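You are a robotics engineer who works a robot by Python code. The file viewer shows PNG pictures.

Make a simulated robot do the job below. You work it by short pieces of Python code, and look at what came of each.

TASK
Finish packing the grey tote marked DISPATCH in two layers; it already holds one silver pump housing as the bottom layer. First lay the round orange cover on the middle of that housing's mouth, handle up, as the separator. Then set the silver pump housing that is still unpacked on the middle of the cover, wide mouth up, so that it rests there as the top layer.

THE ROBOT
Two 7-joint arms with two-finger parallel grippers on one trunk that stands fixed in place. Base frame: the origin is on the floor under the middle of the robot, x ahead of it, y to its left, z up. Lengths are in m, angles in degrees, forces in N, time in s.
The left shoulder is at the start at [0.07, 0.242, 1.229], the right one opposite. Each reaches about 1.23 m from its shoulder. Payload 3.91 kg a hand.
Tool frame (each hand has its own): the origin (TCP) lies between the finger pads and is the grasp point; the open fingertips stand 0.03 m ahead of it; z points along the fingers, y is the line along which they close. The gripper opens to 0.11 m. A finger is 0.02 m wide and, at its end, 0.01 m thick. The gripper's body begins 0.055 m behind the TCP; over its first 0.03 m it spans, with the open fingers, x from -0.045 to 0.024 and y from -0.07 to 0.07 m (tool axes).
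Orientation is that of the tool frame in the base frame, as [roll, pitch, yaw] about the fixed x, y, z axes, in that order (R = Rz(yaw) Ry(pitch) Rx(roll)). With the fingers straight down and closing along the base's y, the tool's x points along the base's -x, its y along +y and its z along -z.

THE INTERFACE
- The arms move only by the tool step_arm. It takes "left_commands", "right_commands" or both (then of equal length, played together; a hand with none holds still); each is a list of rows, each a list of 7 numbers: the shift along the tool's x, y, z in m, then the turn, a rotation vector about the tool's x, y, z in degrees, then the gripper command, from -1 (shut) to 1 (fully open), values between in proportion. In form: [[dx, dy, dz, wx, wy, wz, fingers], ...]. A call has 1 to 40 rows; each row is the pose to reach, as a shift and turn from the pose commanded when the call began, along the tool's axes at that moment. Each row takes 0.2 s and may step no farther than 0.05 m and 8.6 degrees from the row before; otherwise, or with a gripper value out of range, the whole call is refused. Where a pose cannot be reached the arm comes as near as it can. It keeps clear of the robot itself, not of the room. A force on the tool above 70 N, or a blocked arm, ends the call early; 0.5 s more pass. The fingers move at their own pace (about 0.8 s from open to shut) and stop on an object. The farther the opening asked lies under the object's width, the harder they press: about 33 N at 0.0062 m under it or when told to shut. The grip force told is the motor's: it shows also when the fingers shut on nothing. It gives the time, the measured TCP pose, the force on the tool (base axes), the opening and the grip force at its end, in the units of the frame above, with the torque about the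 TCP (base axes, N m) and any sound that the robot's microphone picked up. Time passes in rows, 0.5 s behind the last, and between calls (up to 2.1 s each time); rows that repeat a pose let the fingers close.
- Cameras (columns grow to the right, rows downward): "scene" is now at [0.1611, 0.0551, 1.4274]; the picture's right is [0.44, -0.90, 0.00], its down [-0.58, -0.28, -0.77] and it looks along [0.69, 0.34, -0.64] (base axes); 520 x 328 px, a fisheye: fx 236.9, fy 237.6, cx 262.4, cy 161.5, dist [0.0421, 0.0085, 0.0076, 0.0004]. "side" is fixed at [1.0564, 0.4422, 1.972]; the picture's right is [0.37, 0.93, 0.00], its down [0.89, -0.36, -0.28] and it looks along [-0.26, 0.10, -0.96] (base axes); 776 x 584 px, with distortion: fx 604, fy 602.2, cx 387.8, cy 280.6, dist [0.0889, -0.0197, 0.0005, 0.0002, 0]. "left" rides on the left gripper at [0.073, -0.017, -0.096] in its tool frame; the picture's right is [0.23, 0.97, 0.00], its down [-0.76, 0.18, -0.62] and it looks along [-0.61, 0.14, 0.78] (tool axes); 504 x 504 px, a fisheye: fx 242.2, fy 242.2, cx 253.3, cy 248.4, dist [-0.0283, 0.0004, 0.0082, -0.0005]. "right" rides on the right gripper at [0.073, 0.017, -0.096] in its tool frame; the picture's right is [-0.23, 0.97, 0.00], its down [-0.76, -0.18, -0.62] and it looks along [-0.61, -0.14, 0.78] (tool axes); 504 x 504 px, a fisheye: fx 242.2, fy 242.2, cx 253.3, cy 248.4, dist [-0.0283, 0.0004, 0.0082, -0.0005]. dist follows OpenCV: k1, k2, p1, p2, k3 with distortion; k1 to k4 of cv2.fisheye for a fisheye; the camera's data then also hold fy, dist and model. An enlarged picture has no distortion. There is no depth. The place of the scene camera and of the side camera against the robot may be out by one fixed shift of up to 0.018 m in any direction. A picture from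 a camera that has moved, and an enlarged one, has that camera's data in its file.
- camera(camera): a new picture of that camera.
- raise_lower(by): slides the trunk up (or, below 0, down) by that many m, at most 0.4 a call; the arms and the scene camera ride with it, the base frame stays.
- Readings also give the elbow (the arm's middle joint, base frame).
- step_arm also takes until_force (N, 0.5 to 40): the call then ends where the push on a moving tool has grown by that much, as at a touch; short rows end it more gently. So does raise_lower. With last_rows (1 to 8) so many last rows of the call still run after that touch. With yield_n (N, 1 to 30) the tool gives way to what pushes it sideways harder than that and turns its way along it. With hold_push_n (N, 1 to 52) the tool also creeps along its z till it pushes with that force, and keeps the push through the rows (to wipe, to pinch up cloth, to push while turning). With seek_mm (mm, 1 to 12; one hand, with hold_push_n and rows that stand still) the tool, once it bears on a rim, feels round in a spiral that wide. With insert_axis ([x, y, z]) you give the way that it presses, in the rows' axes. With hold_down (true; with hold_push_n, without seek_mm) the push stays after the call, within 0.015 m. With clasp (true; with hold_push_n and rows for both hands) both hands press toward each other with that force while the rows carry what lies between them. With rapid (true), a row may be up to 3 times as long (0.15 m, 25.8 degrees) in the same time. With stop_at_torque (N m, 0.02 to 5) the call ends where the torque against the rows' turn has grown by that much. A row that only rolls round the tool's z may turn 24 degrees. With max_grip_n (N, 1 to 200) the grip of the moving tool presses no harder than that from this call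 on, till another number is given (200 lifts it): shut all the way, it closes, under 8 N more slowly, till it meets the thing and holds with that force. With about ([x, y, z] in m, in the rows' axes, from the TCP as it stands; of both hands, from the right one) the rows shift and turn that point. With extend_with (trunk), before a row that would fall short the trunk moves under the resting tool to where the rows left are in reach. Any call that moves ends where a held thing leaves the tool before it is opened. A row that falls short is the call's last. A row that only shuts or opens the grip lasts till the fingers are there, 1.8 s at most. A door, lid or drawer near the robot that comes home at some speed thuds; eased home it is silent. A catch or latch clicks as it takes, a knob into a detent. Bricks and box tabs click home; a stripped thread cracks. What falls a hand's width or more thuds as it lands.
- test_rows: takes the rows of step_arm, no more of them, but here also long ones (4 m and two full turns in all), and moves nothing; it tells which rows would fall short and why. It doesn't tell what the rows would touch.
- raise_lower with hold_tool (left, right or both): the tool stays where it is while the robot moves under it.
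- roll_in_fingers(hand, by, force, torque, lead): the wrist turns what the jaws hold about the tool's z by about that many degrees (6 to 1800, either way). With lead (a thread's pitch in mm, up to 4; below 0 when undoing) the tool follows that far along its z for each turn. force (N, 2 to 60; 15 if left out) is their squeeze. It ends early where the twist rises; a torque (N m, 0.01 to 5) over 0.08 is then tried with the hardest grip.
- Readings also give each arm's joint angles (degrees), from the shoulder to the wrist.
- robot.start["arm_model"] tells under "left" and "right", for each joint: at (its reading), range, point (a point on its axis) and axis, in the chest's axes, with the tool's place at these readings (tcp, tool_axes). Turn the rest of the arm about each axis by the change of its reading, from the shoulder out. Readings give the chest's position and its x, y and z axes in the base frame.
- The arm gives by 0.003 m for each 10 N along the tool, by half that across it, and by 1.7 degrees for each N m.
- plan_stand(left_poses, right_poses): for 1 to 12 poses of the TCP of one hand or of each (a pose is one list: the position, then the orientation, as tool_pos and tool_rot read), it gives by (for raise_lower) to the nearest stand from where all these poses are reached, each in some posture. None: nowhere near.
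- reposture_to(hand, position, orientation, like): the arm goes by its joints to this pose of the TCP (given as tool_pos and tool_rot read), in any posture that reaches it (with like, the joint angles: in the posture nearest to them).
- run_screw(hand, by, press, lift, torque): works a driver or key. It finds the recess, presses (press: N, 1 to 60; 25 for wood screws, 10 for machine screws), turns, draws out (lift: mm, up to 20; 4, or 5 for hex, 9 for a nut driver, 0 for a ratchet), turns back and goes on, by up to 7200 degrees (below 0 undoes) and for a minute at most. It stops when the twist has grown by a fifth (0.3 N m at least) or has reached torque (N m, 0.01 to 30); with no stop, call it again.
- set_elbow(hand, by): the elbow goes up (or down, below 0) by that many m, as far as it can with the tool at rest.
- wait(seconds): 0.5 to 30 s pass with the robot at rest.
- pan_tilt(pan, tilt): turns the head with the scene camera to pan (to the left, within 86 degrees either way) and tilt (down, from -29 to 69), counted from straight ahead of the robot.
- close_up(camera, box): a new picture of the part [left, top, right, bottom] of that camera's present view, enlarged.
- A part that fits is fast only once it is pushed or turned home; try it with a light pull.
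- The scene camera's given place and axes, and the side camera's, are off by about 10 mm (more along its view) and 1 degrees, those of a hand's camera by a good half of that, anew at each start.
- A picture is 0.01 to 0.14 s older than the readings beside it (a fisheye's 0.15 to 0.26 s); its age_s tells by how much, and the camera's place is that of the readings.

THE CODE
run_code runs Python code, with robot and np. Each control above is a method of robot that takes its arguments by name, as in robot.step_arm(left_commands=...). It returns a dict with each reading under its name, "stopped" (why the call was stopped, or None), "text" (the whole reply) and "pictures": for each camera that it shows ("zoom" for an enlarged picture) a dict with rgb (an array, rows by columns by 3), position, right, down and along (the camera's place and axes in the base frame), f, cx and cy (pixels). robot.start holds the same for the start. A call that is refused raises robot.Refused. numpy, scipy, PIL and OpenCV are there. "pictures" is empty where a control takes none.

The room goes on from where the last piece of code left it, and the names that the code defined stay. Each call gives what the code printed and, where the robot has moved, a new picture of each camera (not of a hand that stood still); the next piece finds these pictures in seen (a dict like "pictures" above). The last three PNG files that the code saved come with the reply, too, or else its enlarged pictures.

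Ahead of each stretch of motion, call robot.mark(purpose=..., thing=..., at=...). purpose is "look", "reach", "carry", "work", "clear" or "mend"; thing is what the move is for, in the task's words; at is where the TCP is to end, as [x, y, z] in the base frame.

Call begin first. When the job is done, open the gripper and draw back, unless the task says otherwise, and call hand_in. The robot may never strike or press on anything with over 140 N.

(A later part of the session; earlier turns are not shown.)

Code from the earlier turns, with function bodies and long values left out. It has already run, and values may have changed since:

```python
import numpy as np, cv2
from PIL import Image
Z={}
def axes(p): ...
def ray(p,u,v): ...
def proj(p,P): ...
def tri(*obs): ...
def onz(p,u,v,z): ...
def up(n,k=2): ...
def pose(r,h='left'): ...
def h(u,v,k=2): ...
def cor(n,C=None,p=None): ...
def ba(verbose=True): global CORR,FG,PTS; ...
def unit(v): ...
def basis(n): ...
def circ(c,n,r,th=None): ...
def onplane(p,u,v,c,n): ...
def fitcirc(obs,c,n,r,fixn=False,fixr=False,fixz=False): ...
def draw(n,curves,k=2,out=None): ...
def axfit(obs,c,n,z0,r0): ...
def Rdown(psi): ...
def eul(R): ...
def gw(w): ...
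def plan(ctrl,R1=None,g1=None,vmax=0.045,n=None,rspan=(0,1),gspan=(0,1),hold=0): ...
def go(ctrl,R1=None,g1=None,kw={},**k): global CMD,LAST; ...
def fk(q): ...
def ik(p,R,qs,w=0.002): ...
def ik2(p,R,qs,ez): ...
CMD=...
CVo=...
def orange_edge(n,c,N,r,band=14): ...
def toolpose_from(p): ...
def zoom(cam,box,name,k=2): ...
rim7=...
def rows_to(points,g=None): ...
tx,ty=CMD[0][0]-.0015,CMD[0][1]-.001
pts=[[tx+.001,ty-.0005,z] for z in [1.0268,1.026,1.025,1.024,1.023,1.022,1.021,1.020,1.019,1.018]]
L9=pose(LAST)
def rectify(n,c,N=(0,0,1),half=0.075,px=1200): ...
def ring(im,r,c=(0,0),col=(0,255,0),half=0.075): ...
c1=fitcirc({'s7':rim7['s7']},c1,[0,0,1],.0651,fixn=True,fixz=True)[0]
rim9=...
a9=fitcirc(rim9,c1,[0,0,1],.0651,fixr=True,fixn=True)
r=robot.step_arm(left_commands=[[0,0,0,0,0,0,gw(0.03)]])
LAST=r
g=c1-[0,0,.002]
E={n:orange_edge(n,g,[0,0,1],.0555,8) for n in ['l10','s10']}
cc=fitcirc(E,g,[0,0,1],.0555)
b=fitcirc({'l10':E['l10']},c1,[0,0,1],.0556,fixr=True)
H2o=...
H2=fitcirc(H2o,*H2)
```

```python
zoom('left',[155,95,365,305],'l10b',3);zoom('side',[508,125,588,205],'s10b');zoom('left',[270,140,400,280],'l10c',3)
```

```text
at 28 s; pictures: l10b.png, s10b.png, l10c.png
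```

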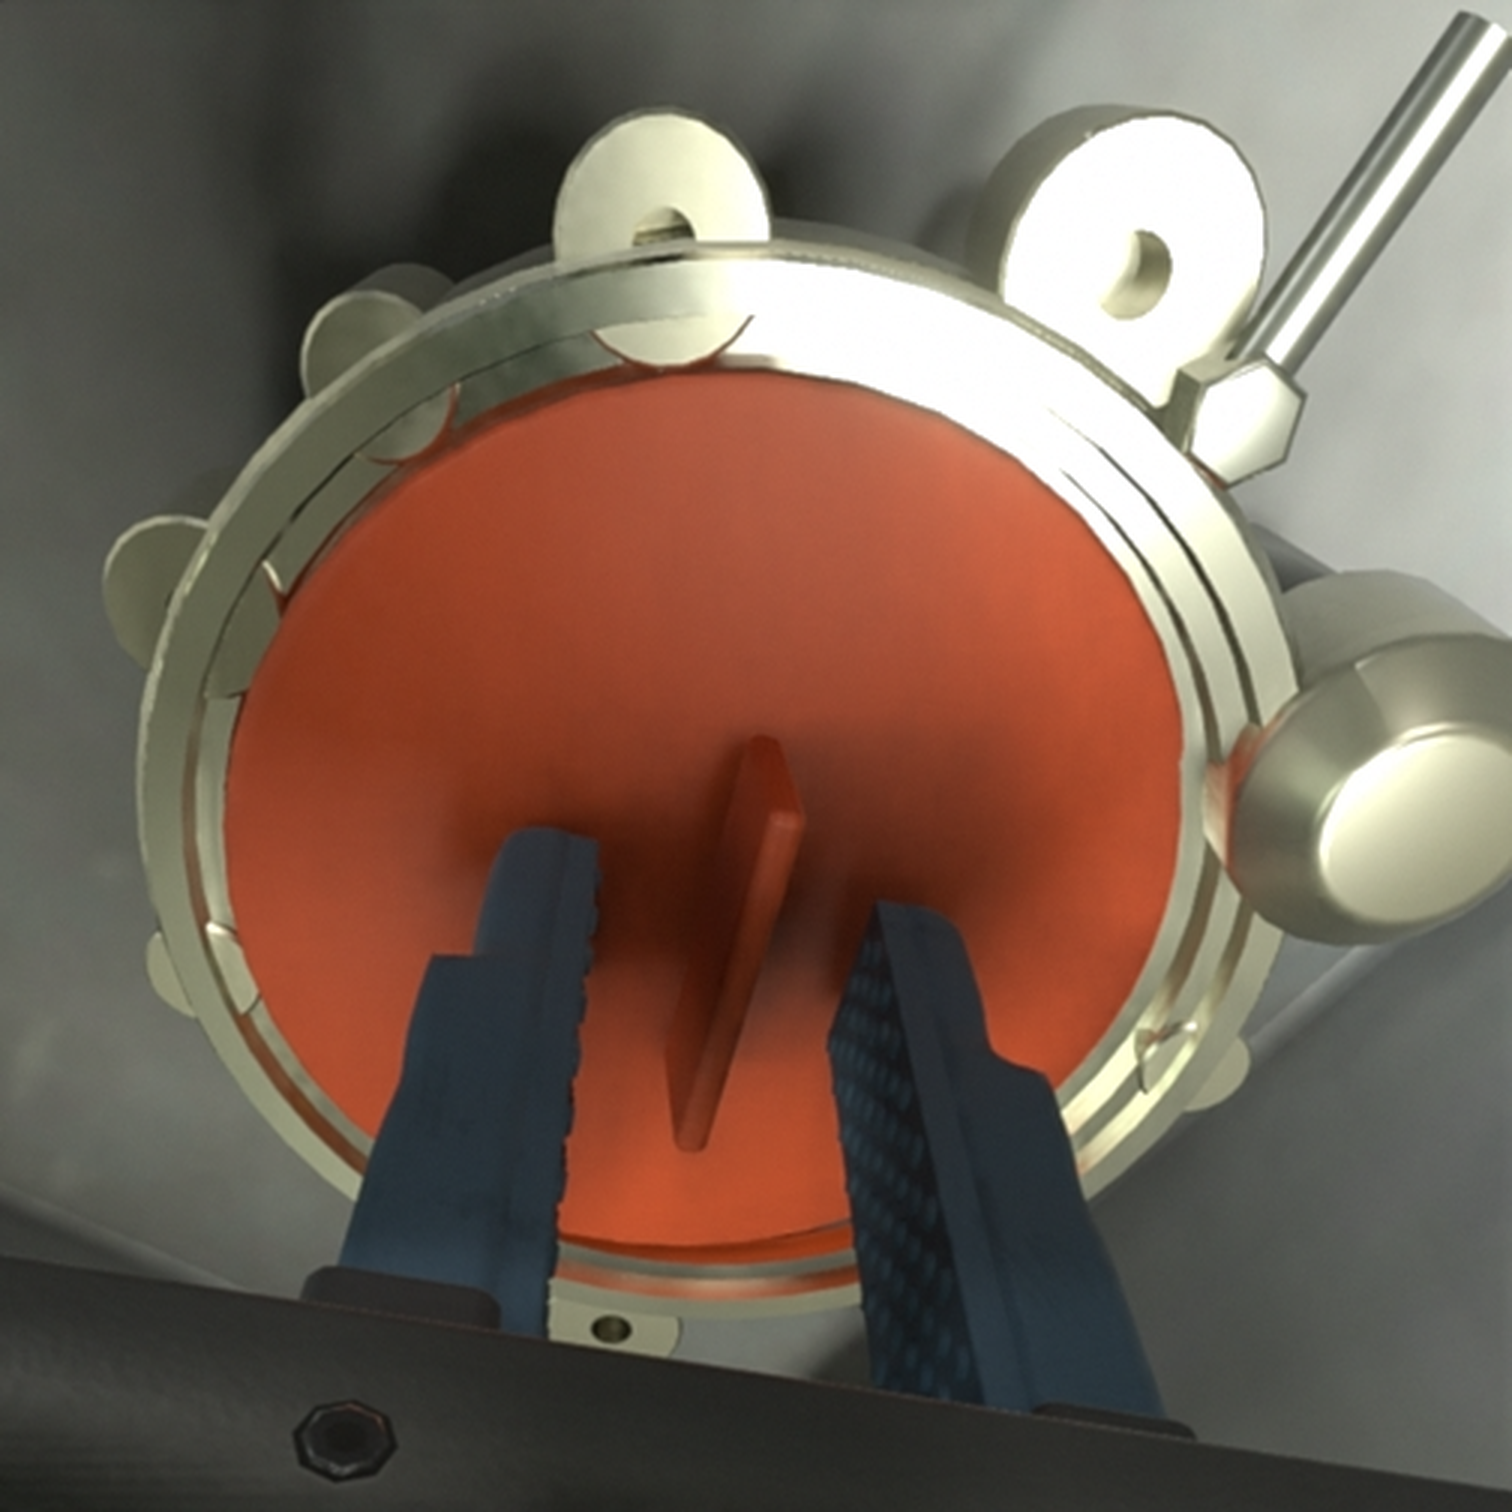

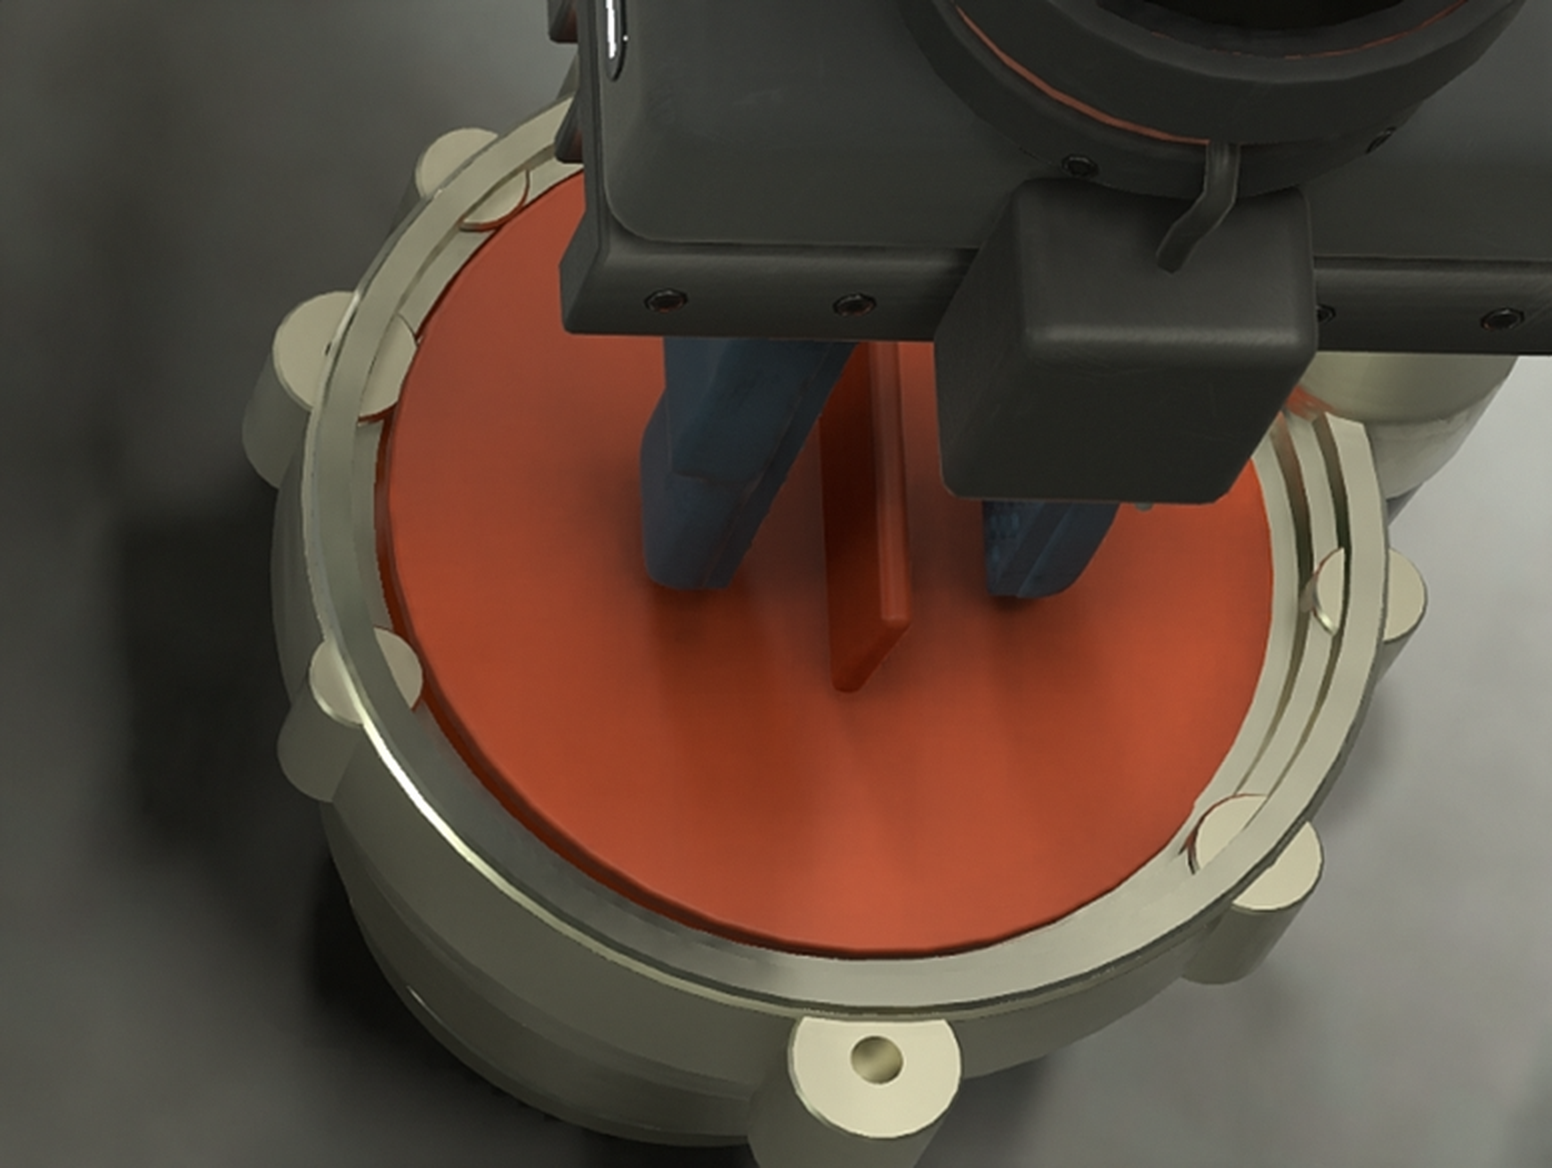

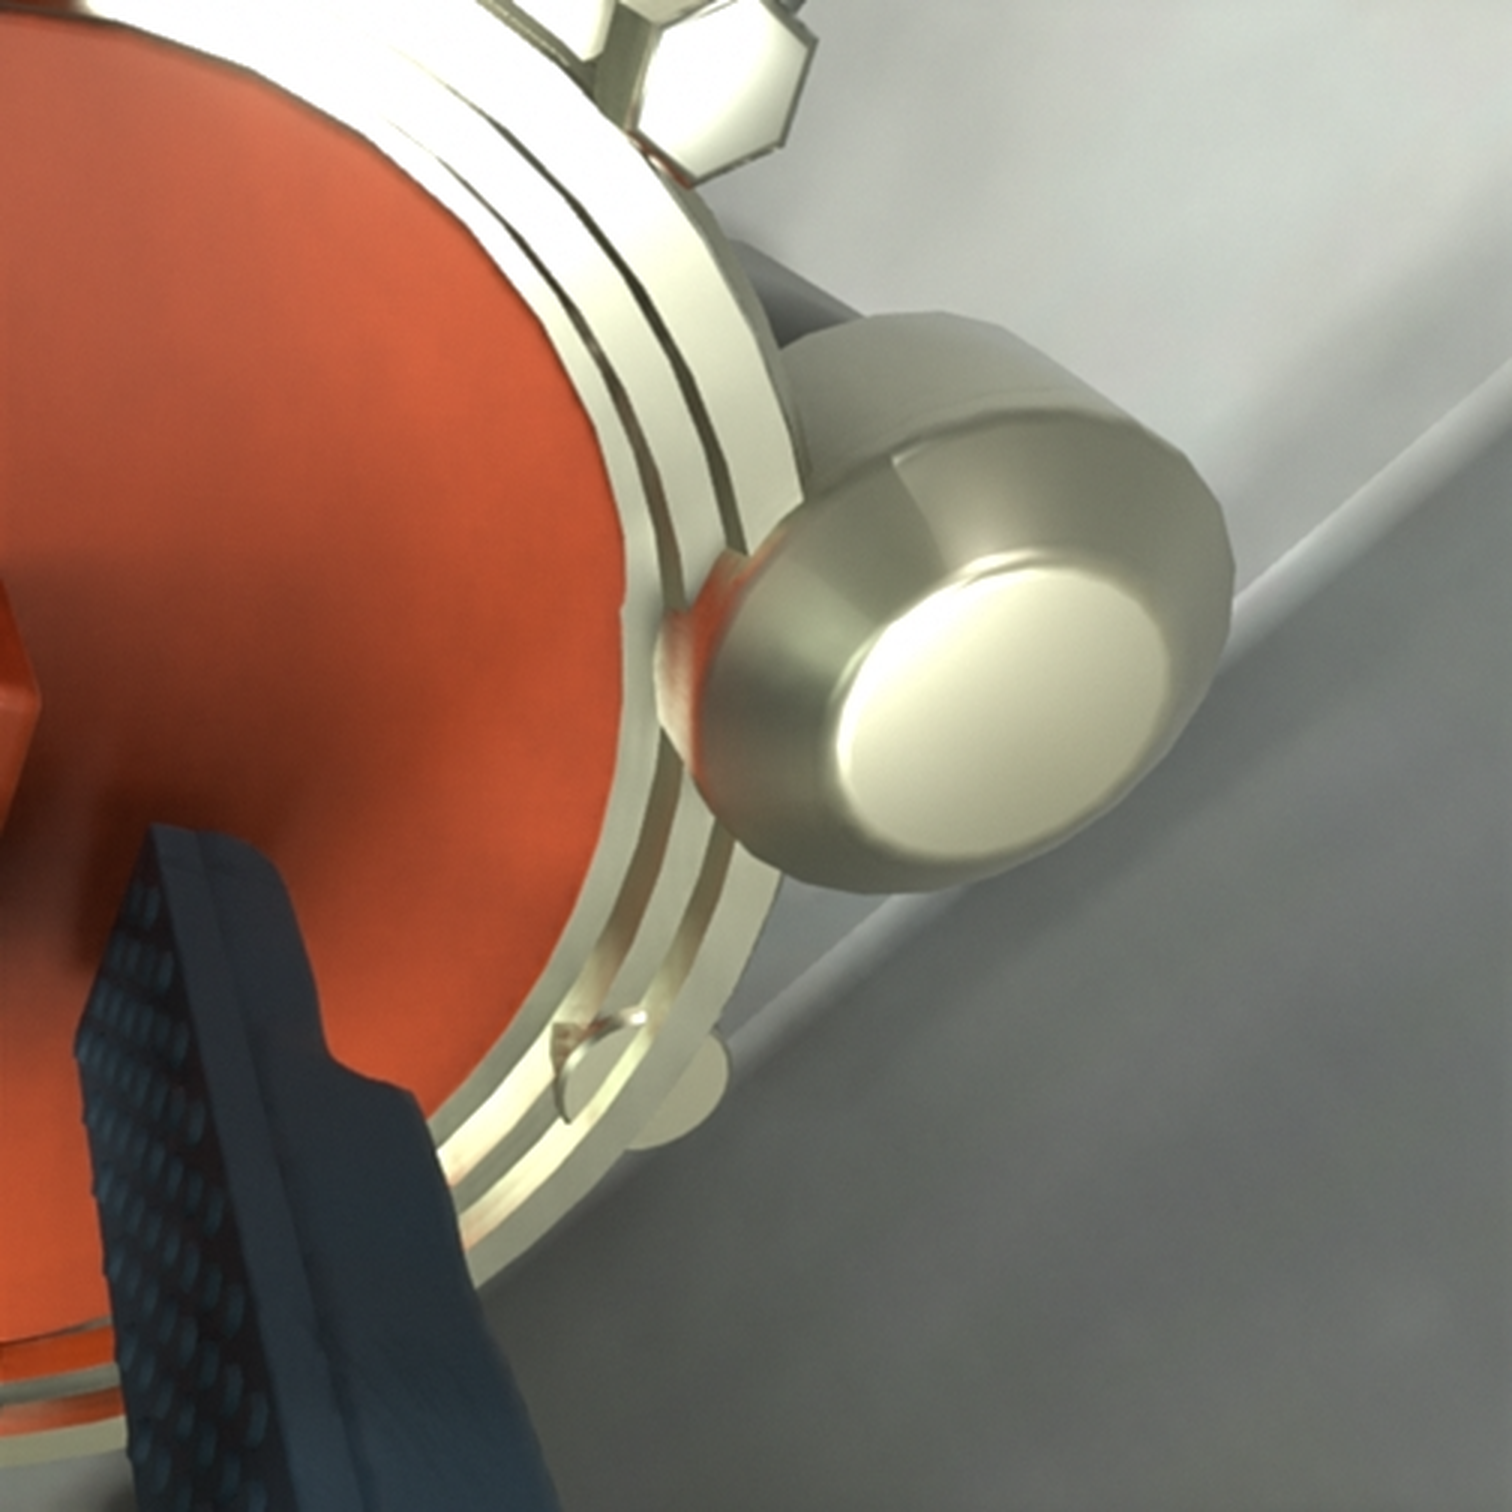

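```python
h3=lambda u,v:h(u,v,3)
rim10={'l10b':[h3(740,242),h3(137,770),h3(210,520),h3(310,400),h3(430,314),h3(555,264),h3(1000,300),h3(1230,492),h3(1296,680),h3(197,1016),h3(280,1135),h3(354,1200),h3(720,1318),h3(855,1305),h3(1090,1198),h3(1275,965)]}
a10=fitcirc(rim10,c1,[0,0,1],.0651,fixr=True);a10=fitcirc(rim10,c1,[0,0,1],.0651,fixr=True,fixn=True)
print('lugs',onz(cor('l10b'),*h3(611,1329),a10[0][2]-.002)-a10[0],PTS['1l1']-c1,onz(cor('l10b'),*h3(1133,274),a10[0][2]-.002)-a10[0],PTS['1l2']-c1)
for n in ['l10b','l10c']:
    Z[n+'x']=dict(Z[n]);Z[n+'x']['position']=Z[n]['position']+c1-a10[0]
ed={'l10bx':[h3(740,370),h3(224,830),h3(245,695),h3(330,535),h3(450,440),h3(600,382),h3(900,398),h3(1050,487),h3(1150,615),h3(1182,740),h3(262,995),h3(372,1140),h3(570,1240),h3(700,1244),h3(840,1220)],
's10b':[h(580,170),h(450,280),h(381,480),h(420,680),h(530,838),h(700,930),h(900,955)]}
cc=fitcirc(ed,c1,[0,0,1],.0555);print(cc[0]-c1)
cl=fitcirc({'l10bx':ed['l10bx']},c1,[0,0,1],.0556,fixr=True);print(cl[0]-c1)
print('far top',tri((cor('l10bx'),*h3(690,1149)),(cor('s10b'),*h(894,622)))[0]-c1)
for n,uv in [('l10cx',h3(625,600)),('s10b',h(1195,810))]:
    w=onz(cor(n),*uv,c1[2]-.006)-c1;print('notch',np.degrees(np.arctan2(w[1],w[0])),np.hypot(w[0],w[1]))
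for n,uvs in [('l10cx',[h3(622,700),h3(590,870),h3(530,1000),h3(430,1115)]),('s10b',[h(1272,560),h(1255,690),h(1220,770)])]:
    for uv in uvs:
        w=onz(cor(n),*uv,c1[2]-.006)-c1;print('edge',np.degrees(np.arctan2(w[1],w[0])).round(),np.hypot(w[0],w[1]).round(4))
draw('l10bx',[circ(c1,[0,0,1],.0651),circ(*cc),circ(c1-[0,0,.006],[0,0,1],.0539)],3);draw('s10b',[circ(c1,[0,0,1],.0651),circ(*cc),circ(c1-[0,0,.006],[0,0,1],.0539)])
```

```text
c [0.6982 0.8976 0.9906] n [-0.0119 -0.004   0.9999] tilt 0.72 r 0.0651 med 0.07
c [0.6982 0.8978 0.991 ] n [-0. -0.  1.] tilt 0.00 r 0.0651 med 0.08
lugs [ 0.0659 -0.0277 -0.002 ] [ 0.065  -0.0269 -0.002 ] [-0.0554  0.0453 -0.002 ] [-0.0564  0.0458 -0.0019]
c [0.7004 0.8956 0.9865] n [0.0353 0.0592 0.9976] tilt 3.95 r 0.0554 med 0.22
[-0.0001 -0.0014 -0.0039]
c [0.701  0.8959 0.9849] n [0.0209 0.084  0.9962] tilt 4.97 r 0.0556 med 0.15
[ 0.0005 -0.0011 -0.0055]
far top [ 0.02   -0.0075  0.0155]
notch 98.73174284812978 0.05330937584142524
notch 27.250323711033886 0.054412605174207936
edge 90.0 0.0528
edge 75.0 0.0529
edge 62.0 0.0531
edge 47.0 0.0525
edge 66.0 0.0533
edge 47.0 0.0535
edge 34.0 0.0539
at 28 s; pictures: l10bx_o.png, s10b_o.png
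```

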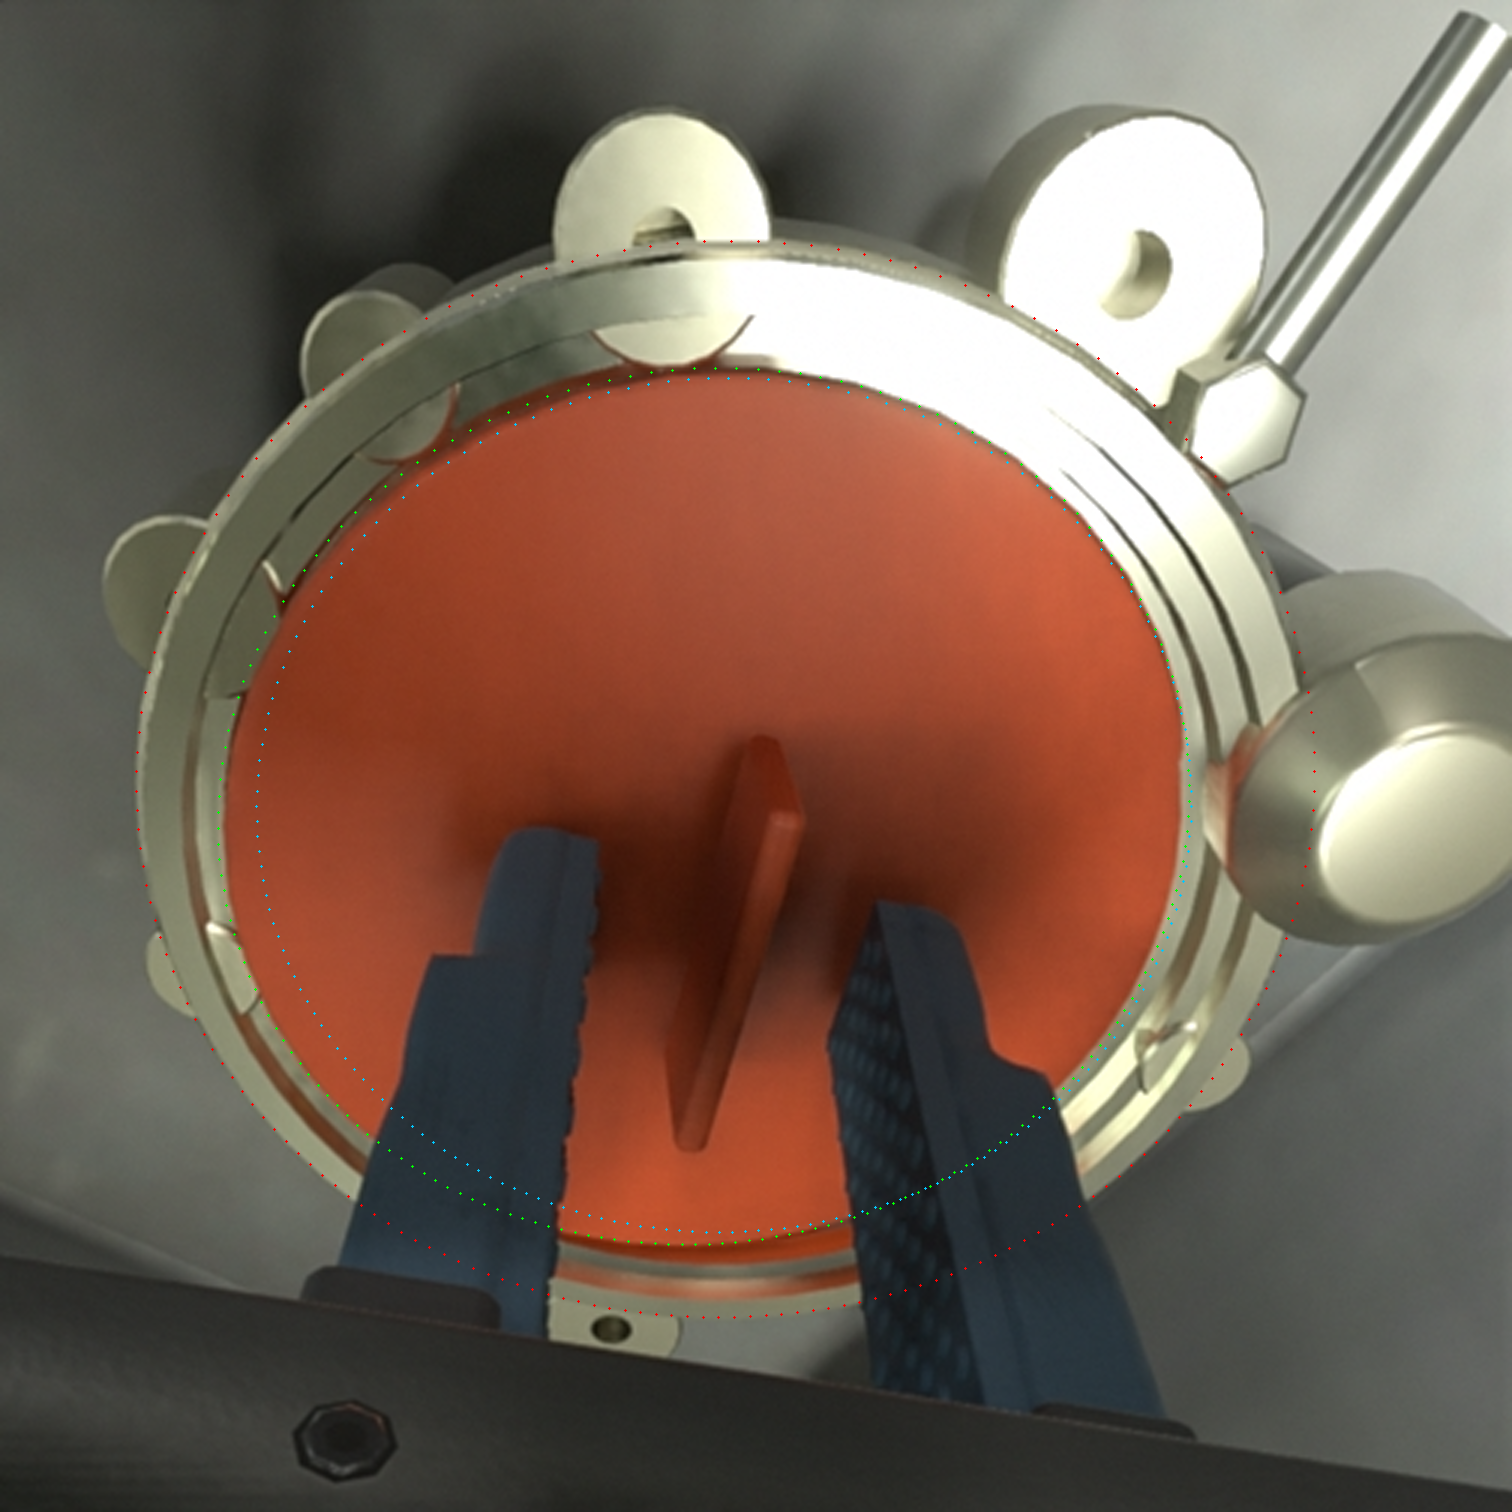

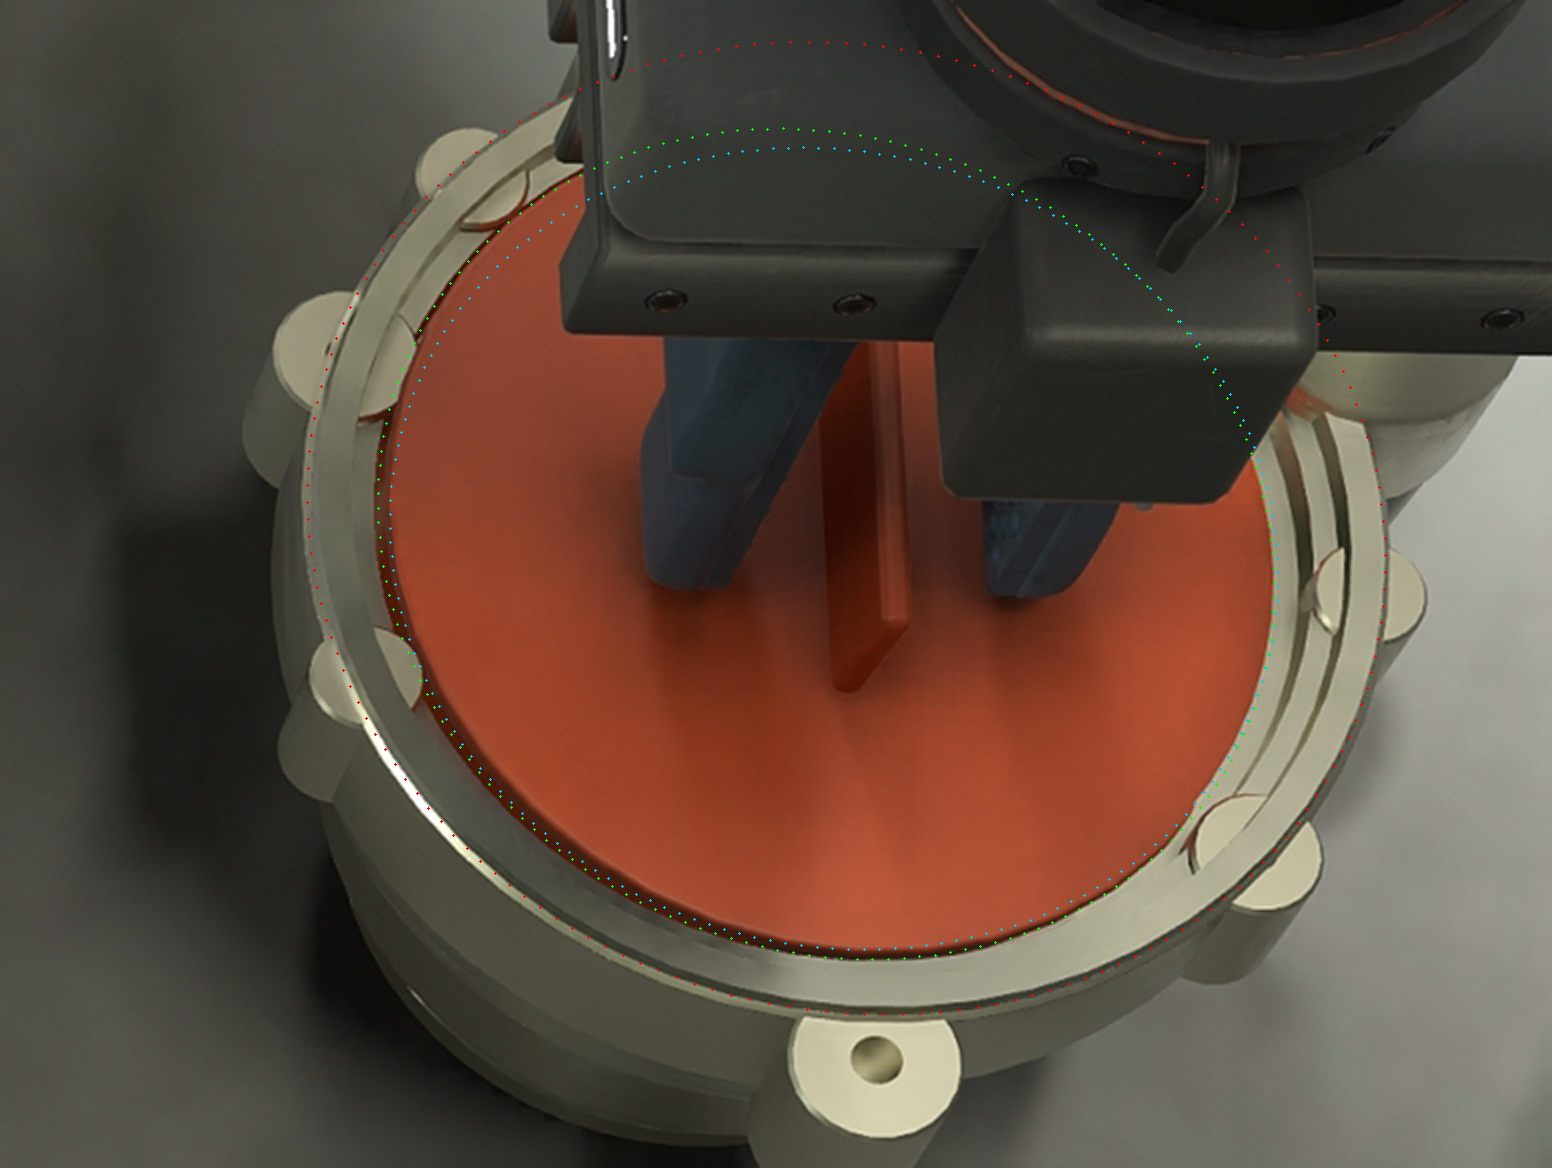

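```python
for n,b in [('c3_c',(110,245,345,390)),('c_c',(140,200,370,335))]:
    im=Z[n]['rgb'][b[1]:b[3],b[0]:b[2]].astype(float)/255
    Image.fromarray((cv2.resize(im,None,fx=6,fy=6,interpolation=cv2.INTER_CUBIC).clip(0,1)**.6*255).astype('uint8')).save(n+'_crop.png')
im=rectify('l1_h1',c1+[0,.003,-.008]);Image.fromarray(im).save('l1r.png')
```

```text
at 28 s; pictures: c3_c_crop.png, c_c_crop.png, l1r.png
```

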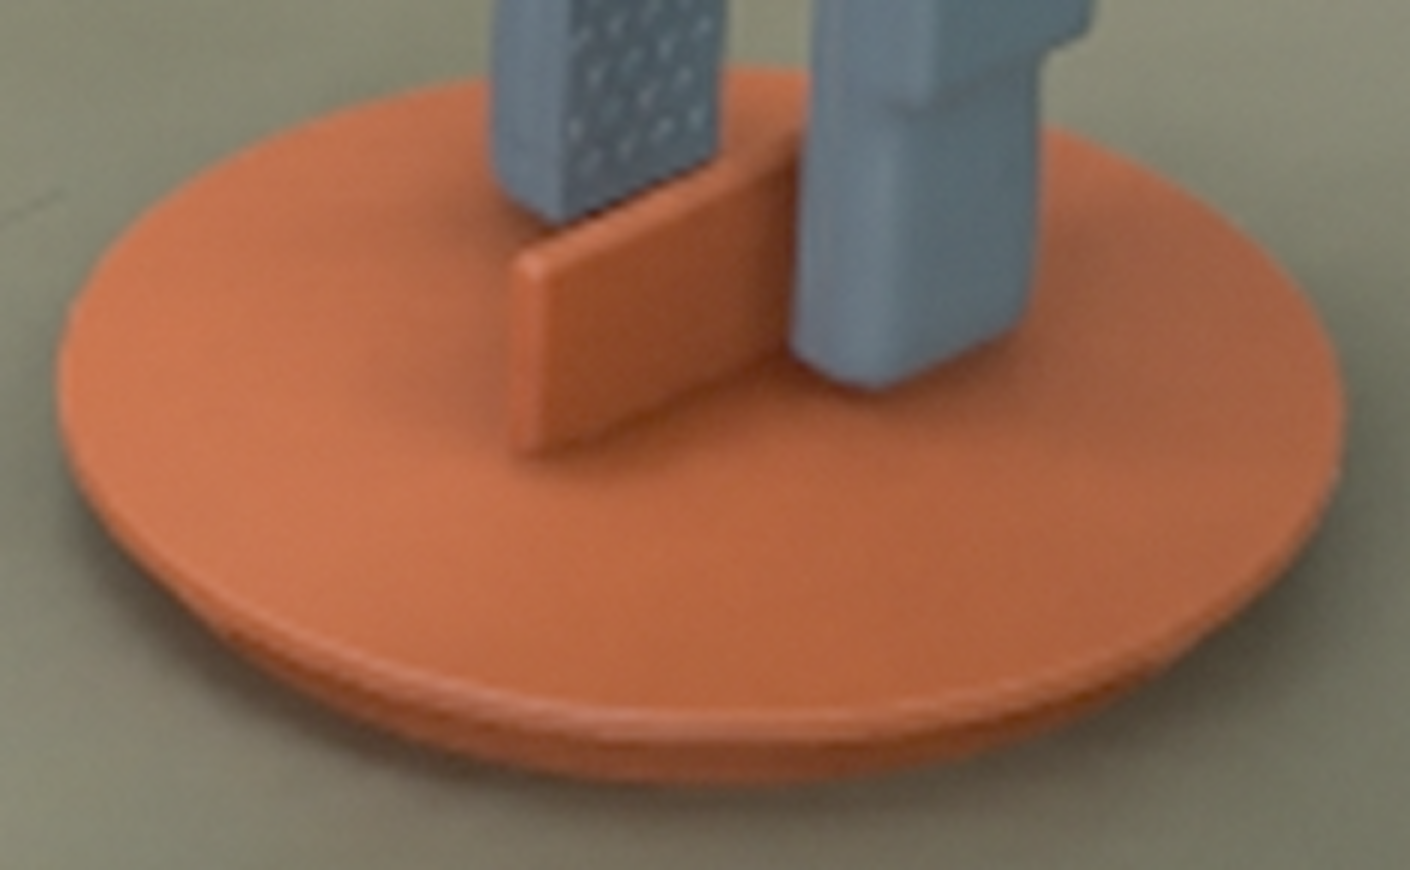

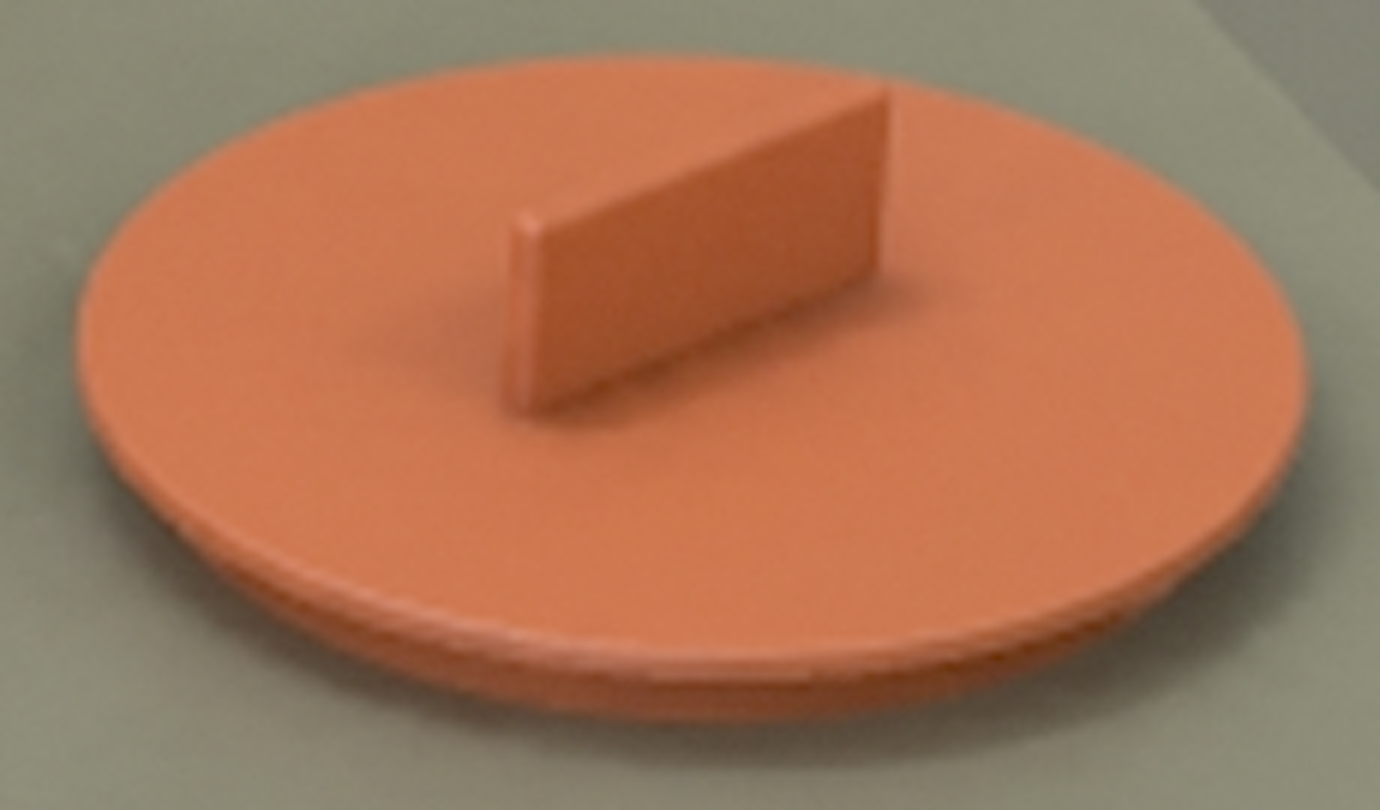

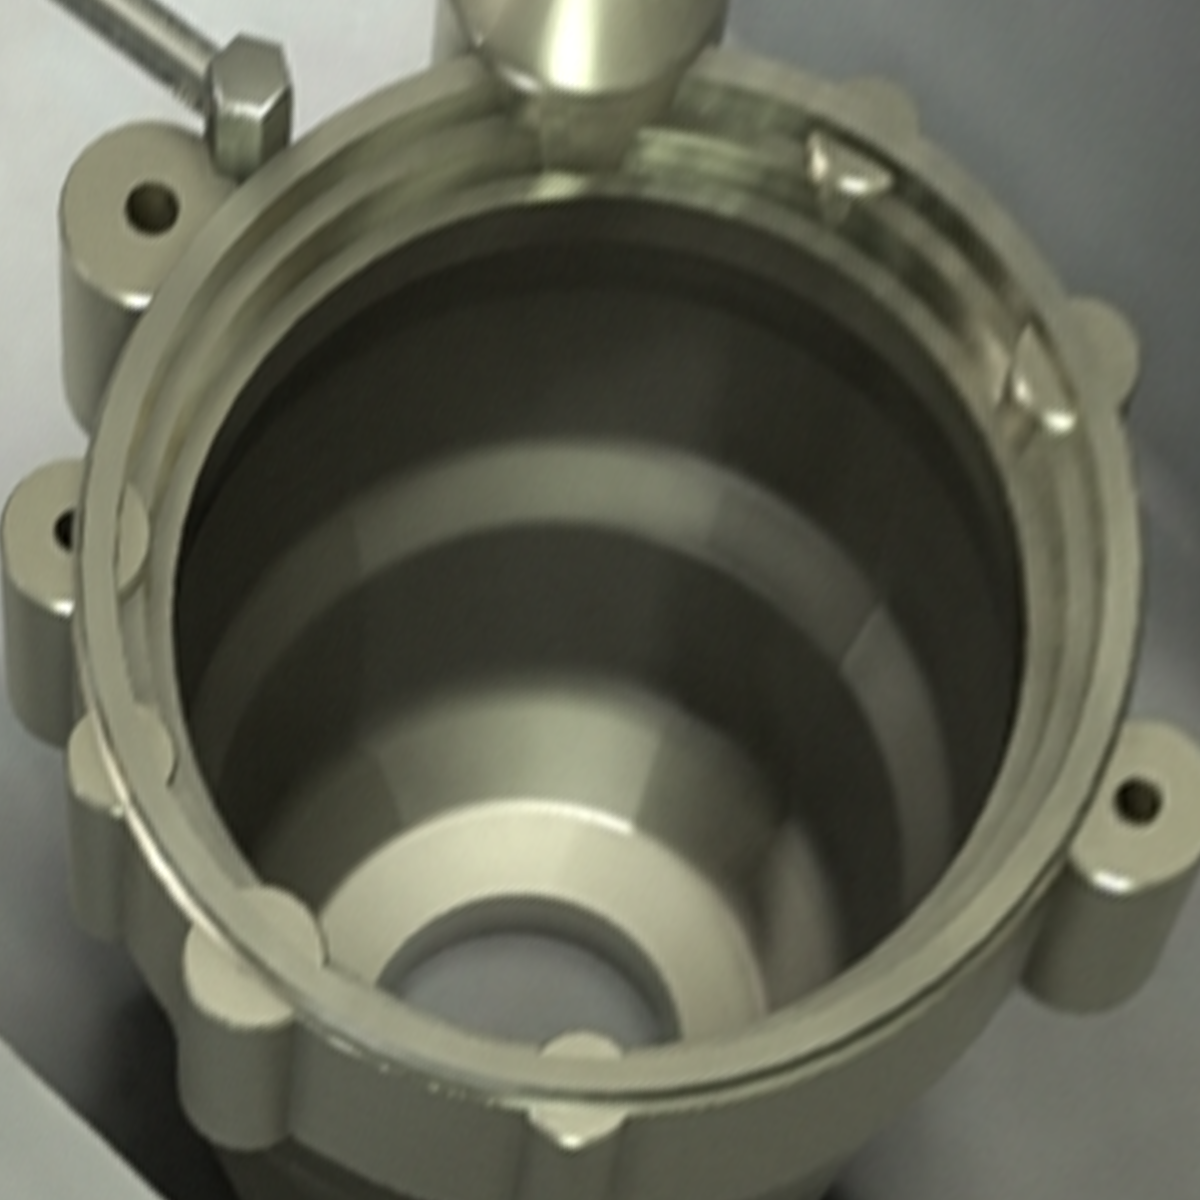

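```python
k3=lambda u,v:((u+.5)/6-.5+110,(v+.5)/6-.5+245);k0=lambda u,v:((u+.5)/6-.5+140,(v+.5)/6-.5+200)
t3=fitcirc({'c3_c':[k3(58,375),k3(1346,405),k3(750,66),k3(300,126),k3(1150,168),k3(720,712),k3(350,650),k3(1100,650)]},[.978,.361,.91],[0,0,1],.0555,fixn=True,fixr=True)
print('flange bottom');axfit({'c3_c':[k3(720,741),k3(180,590),k3(1250,598),k3(100,500),k3(1320,510)]},t3[0],t3[1],-.003,.055)
print('plug bottom');axfit({'c3_c':[k3(720,785),k3(300,690),k3(450,752),k3(1000,745),k3(1130,688),k3(230,645)]},t3[0],t3[1],-.01,.05)
t0=fitcirc({'c_c':[k0(77,335),k0(1309,365),k0(660,53),k0(300,111),k0(1100,144),k0(720,652),k0(350,592),k0(1100,587)]},[1.036,.371,.91],[0,0,1],.0555,fixn=True,fixr=True)
print('flange bottom');axfit({'c_c':[k0(720,680),k0(170,525),k0(1200,565),k0(100,440),k0(1280,480)]},t0[0],t0[1],-.003,.055)
print('plug bottom');axfit({'c_c':[k0(720,722),k0(300,628),k0(450,690),k0(1000,680),k0(1120,622),k0(230,580)]},t0[0],t0[1],-.01,.05)
C0=fitcirc(CVo,[1.036,.372,.91],[0,0,1],.058,fixn=True);print(C0[0][2]-PTS['arc'][2],PTS['hA'][2]-PTS['arc'][2])
```

```text
c [0.9823 0.3621 0.9083] n [0. 0. 1.] tilt 0.00 r 0.0555 med 0.07
flange bottom
z,r [-0.0029  0.0551] [-0.1  0.1  0.2 -0.4  0.1]
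plug bottom
z,r [-0.0114  0.0485] [-0.1  0.1  0.4 -0.3 -0.2  0.2]
c [1.0359 0.3715 0.9102] n [-0.  0.  1.] tilt 0.00 r 0.0555 med 0.01
flange bottom
z,r [-0.003   0.0553] [-0.2  0.4 -0.1  0.  -0.2]
plug bottom
z,r [-0.0116  0.0477] [-0.3  0.2  0.4 -0.3 -0.3  0.2]
c [1.0347 0.3707 0.9102] n [-0. -0.  1.] tilt 0.00 r 0.0553 med 0.18
0.01041786085369134 0.029798795279662338
at 28 s; pictures: none, as the robot has not moved
```

```python
tp10=toolpose_from(Z['l10b']);print('tool rel rim',(tp10[0]-a10[0]),(tp10[0]-a10[0])@CMD[1])
tp9=toolpose_from(Z['l9']);print('l9 tool rel rim',(tp9[0]-a9[0])@CMD[1])
robot.mark(purpose='mend',thing='round orange cover',at=[0.7004,0.8977,1.018])
rows=[[0,.0013,.003,0,0,0,gw(.015)],[0,.0013,.003,0,0,0,-1]]
r=robot.step_arm(left_commands=rows);CMD[0]=CMD[0]+CMD[1]@np.array([0,.0013,.003]);CMD[2]=-1;LAST=r;print(r['text'])
zoom('left',[155,95,365,305],'l11',3);zoom('side',[508,125,588,205],'s11')
```

```text
tool rel rim [ 0.0027 -0.0006  0.0313] [-0.0027  0.0005 -0.0313]
l9 tool rel rim [-0.0017  0.0004 -0.0329]
clock: 28.3
left_tool_pos: [0.7008, 0.8984, 1.0239]
left_tool_rot: [-179.3, 0.3, 156.9]
left_wrist_force: [-0.7, -1.6, 7.3]
left_ft_torque: [-0.45, 0.12, 0.0]
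left_width: 0.0031
left_finger_force: 32.3
left_joint angles: [84.8, 79.4, -84.3, 68.8, 89.5, -89.8, -33.7]
left_elbow: [0.2065, 0.7678, 1.2239]
right_tool_pos: [0.7936, 0.0306, 1.2577]
right_tool_rot: [-179.9, -0.1, 180.0]
right_wrist_force: [0.3, -0.2, 0.2]
right_ft_torque: [-0.01, 0.01, -0.01]
right_width: 0.11
right_finger_force: 0.0
right_joint angles: [93.8, 20.8, -71.0, 89.5, -86.8, 110.1, -110.2]
right_elbow: [0.5846, -0.3998, 1.279]
left joints allow a turn about the tool's z of: [130.0, -200.0]
trunk travel left (down, up): [-0.677, 0.263]
chest position: [0.0117, 0.0054, 1.2313]
chest axes: [[1.0, 0.0, -0.0086], [0.0, 1.0, -0.0041], [0.0086, 0.0041, 1.0]]
head pan, tilt: [26.2, 39.3]
at 28 s; pictures: scene, left, side, l11.png, s11.png
```

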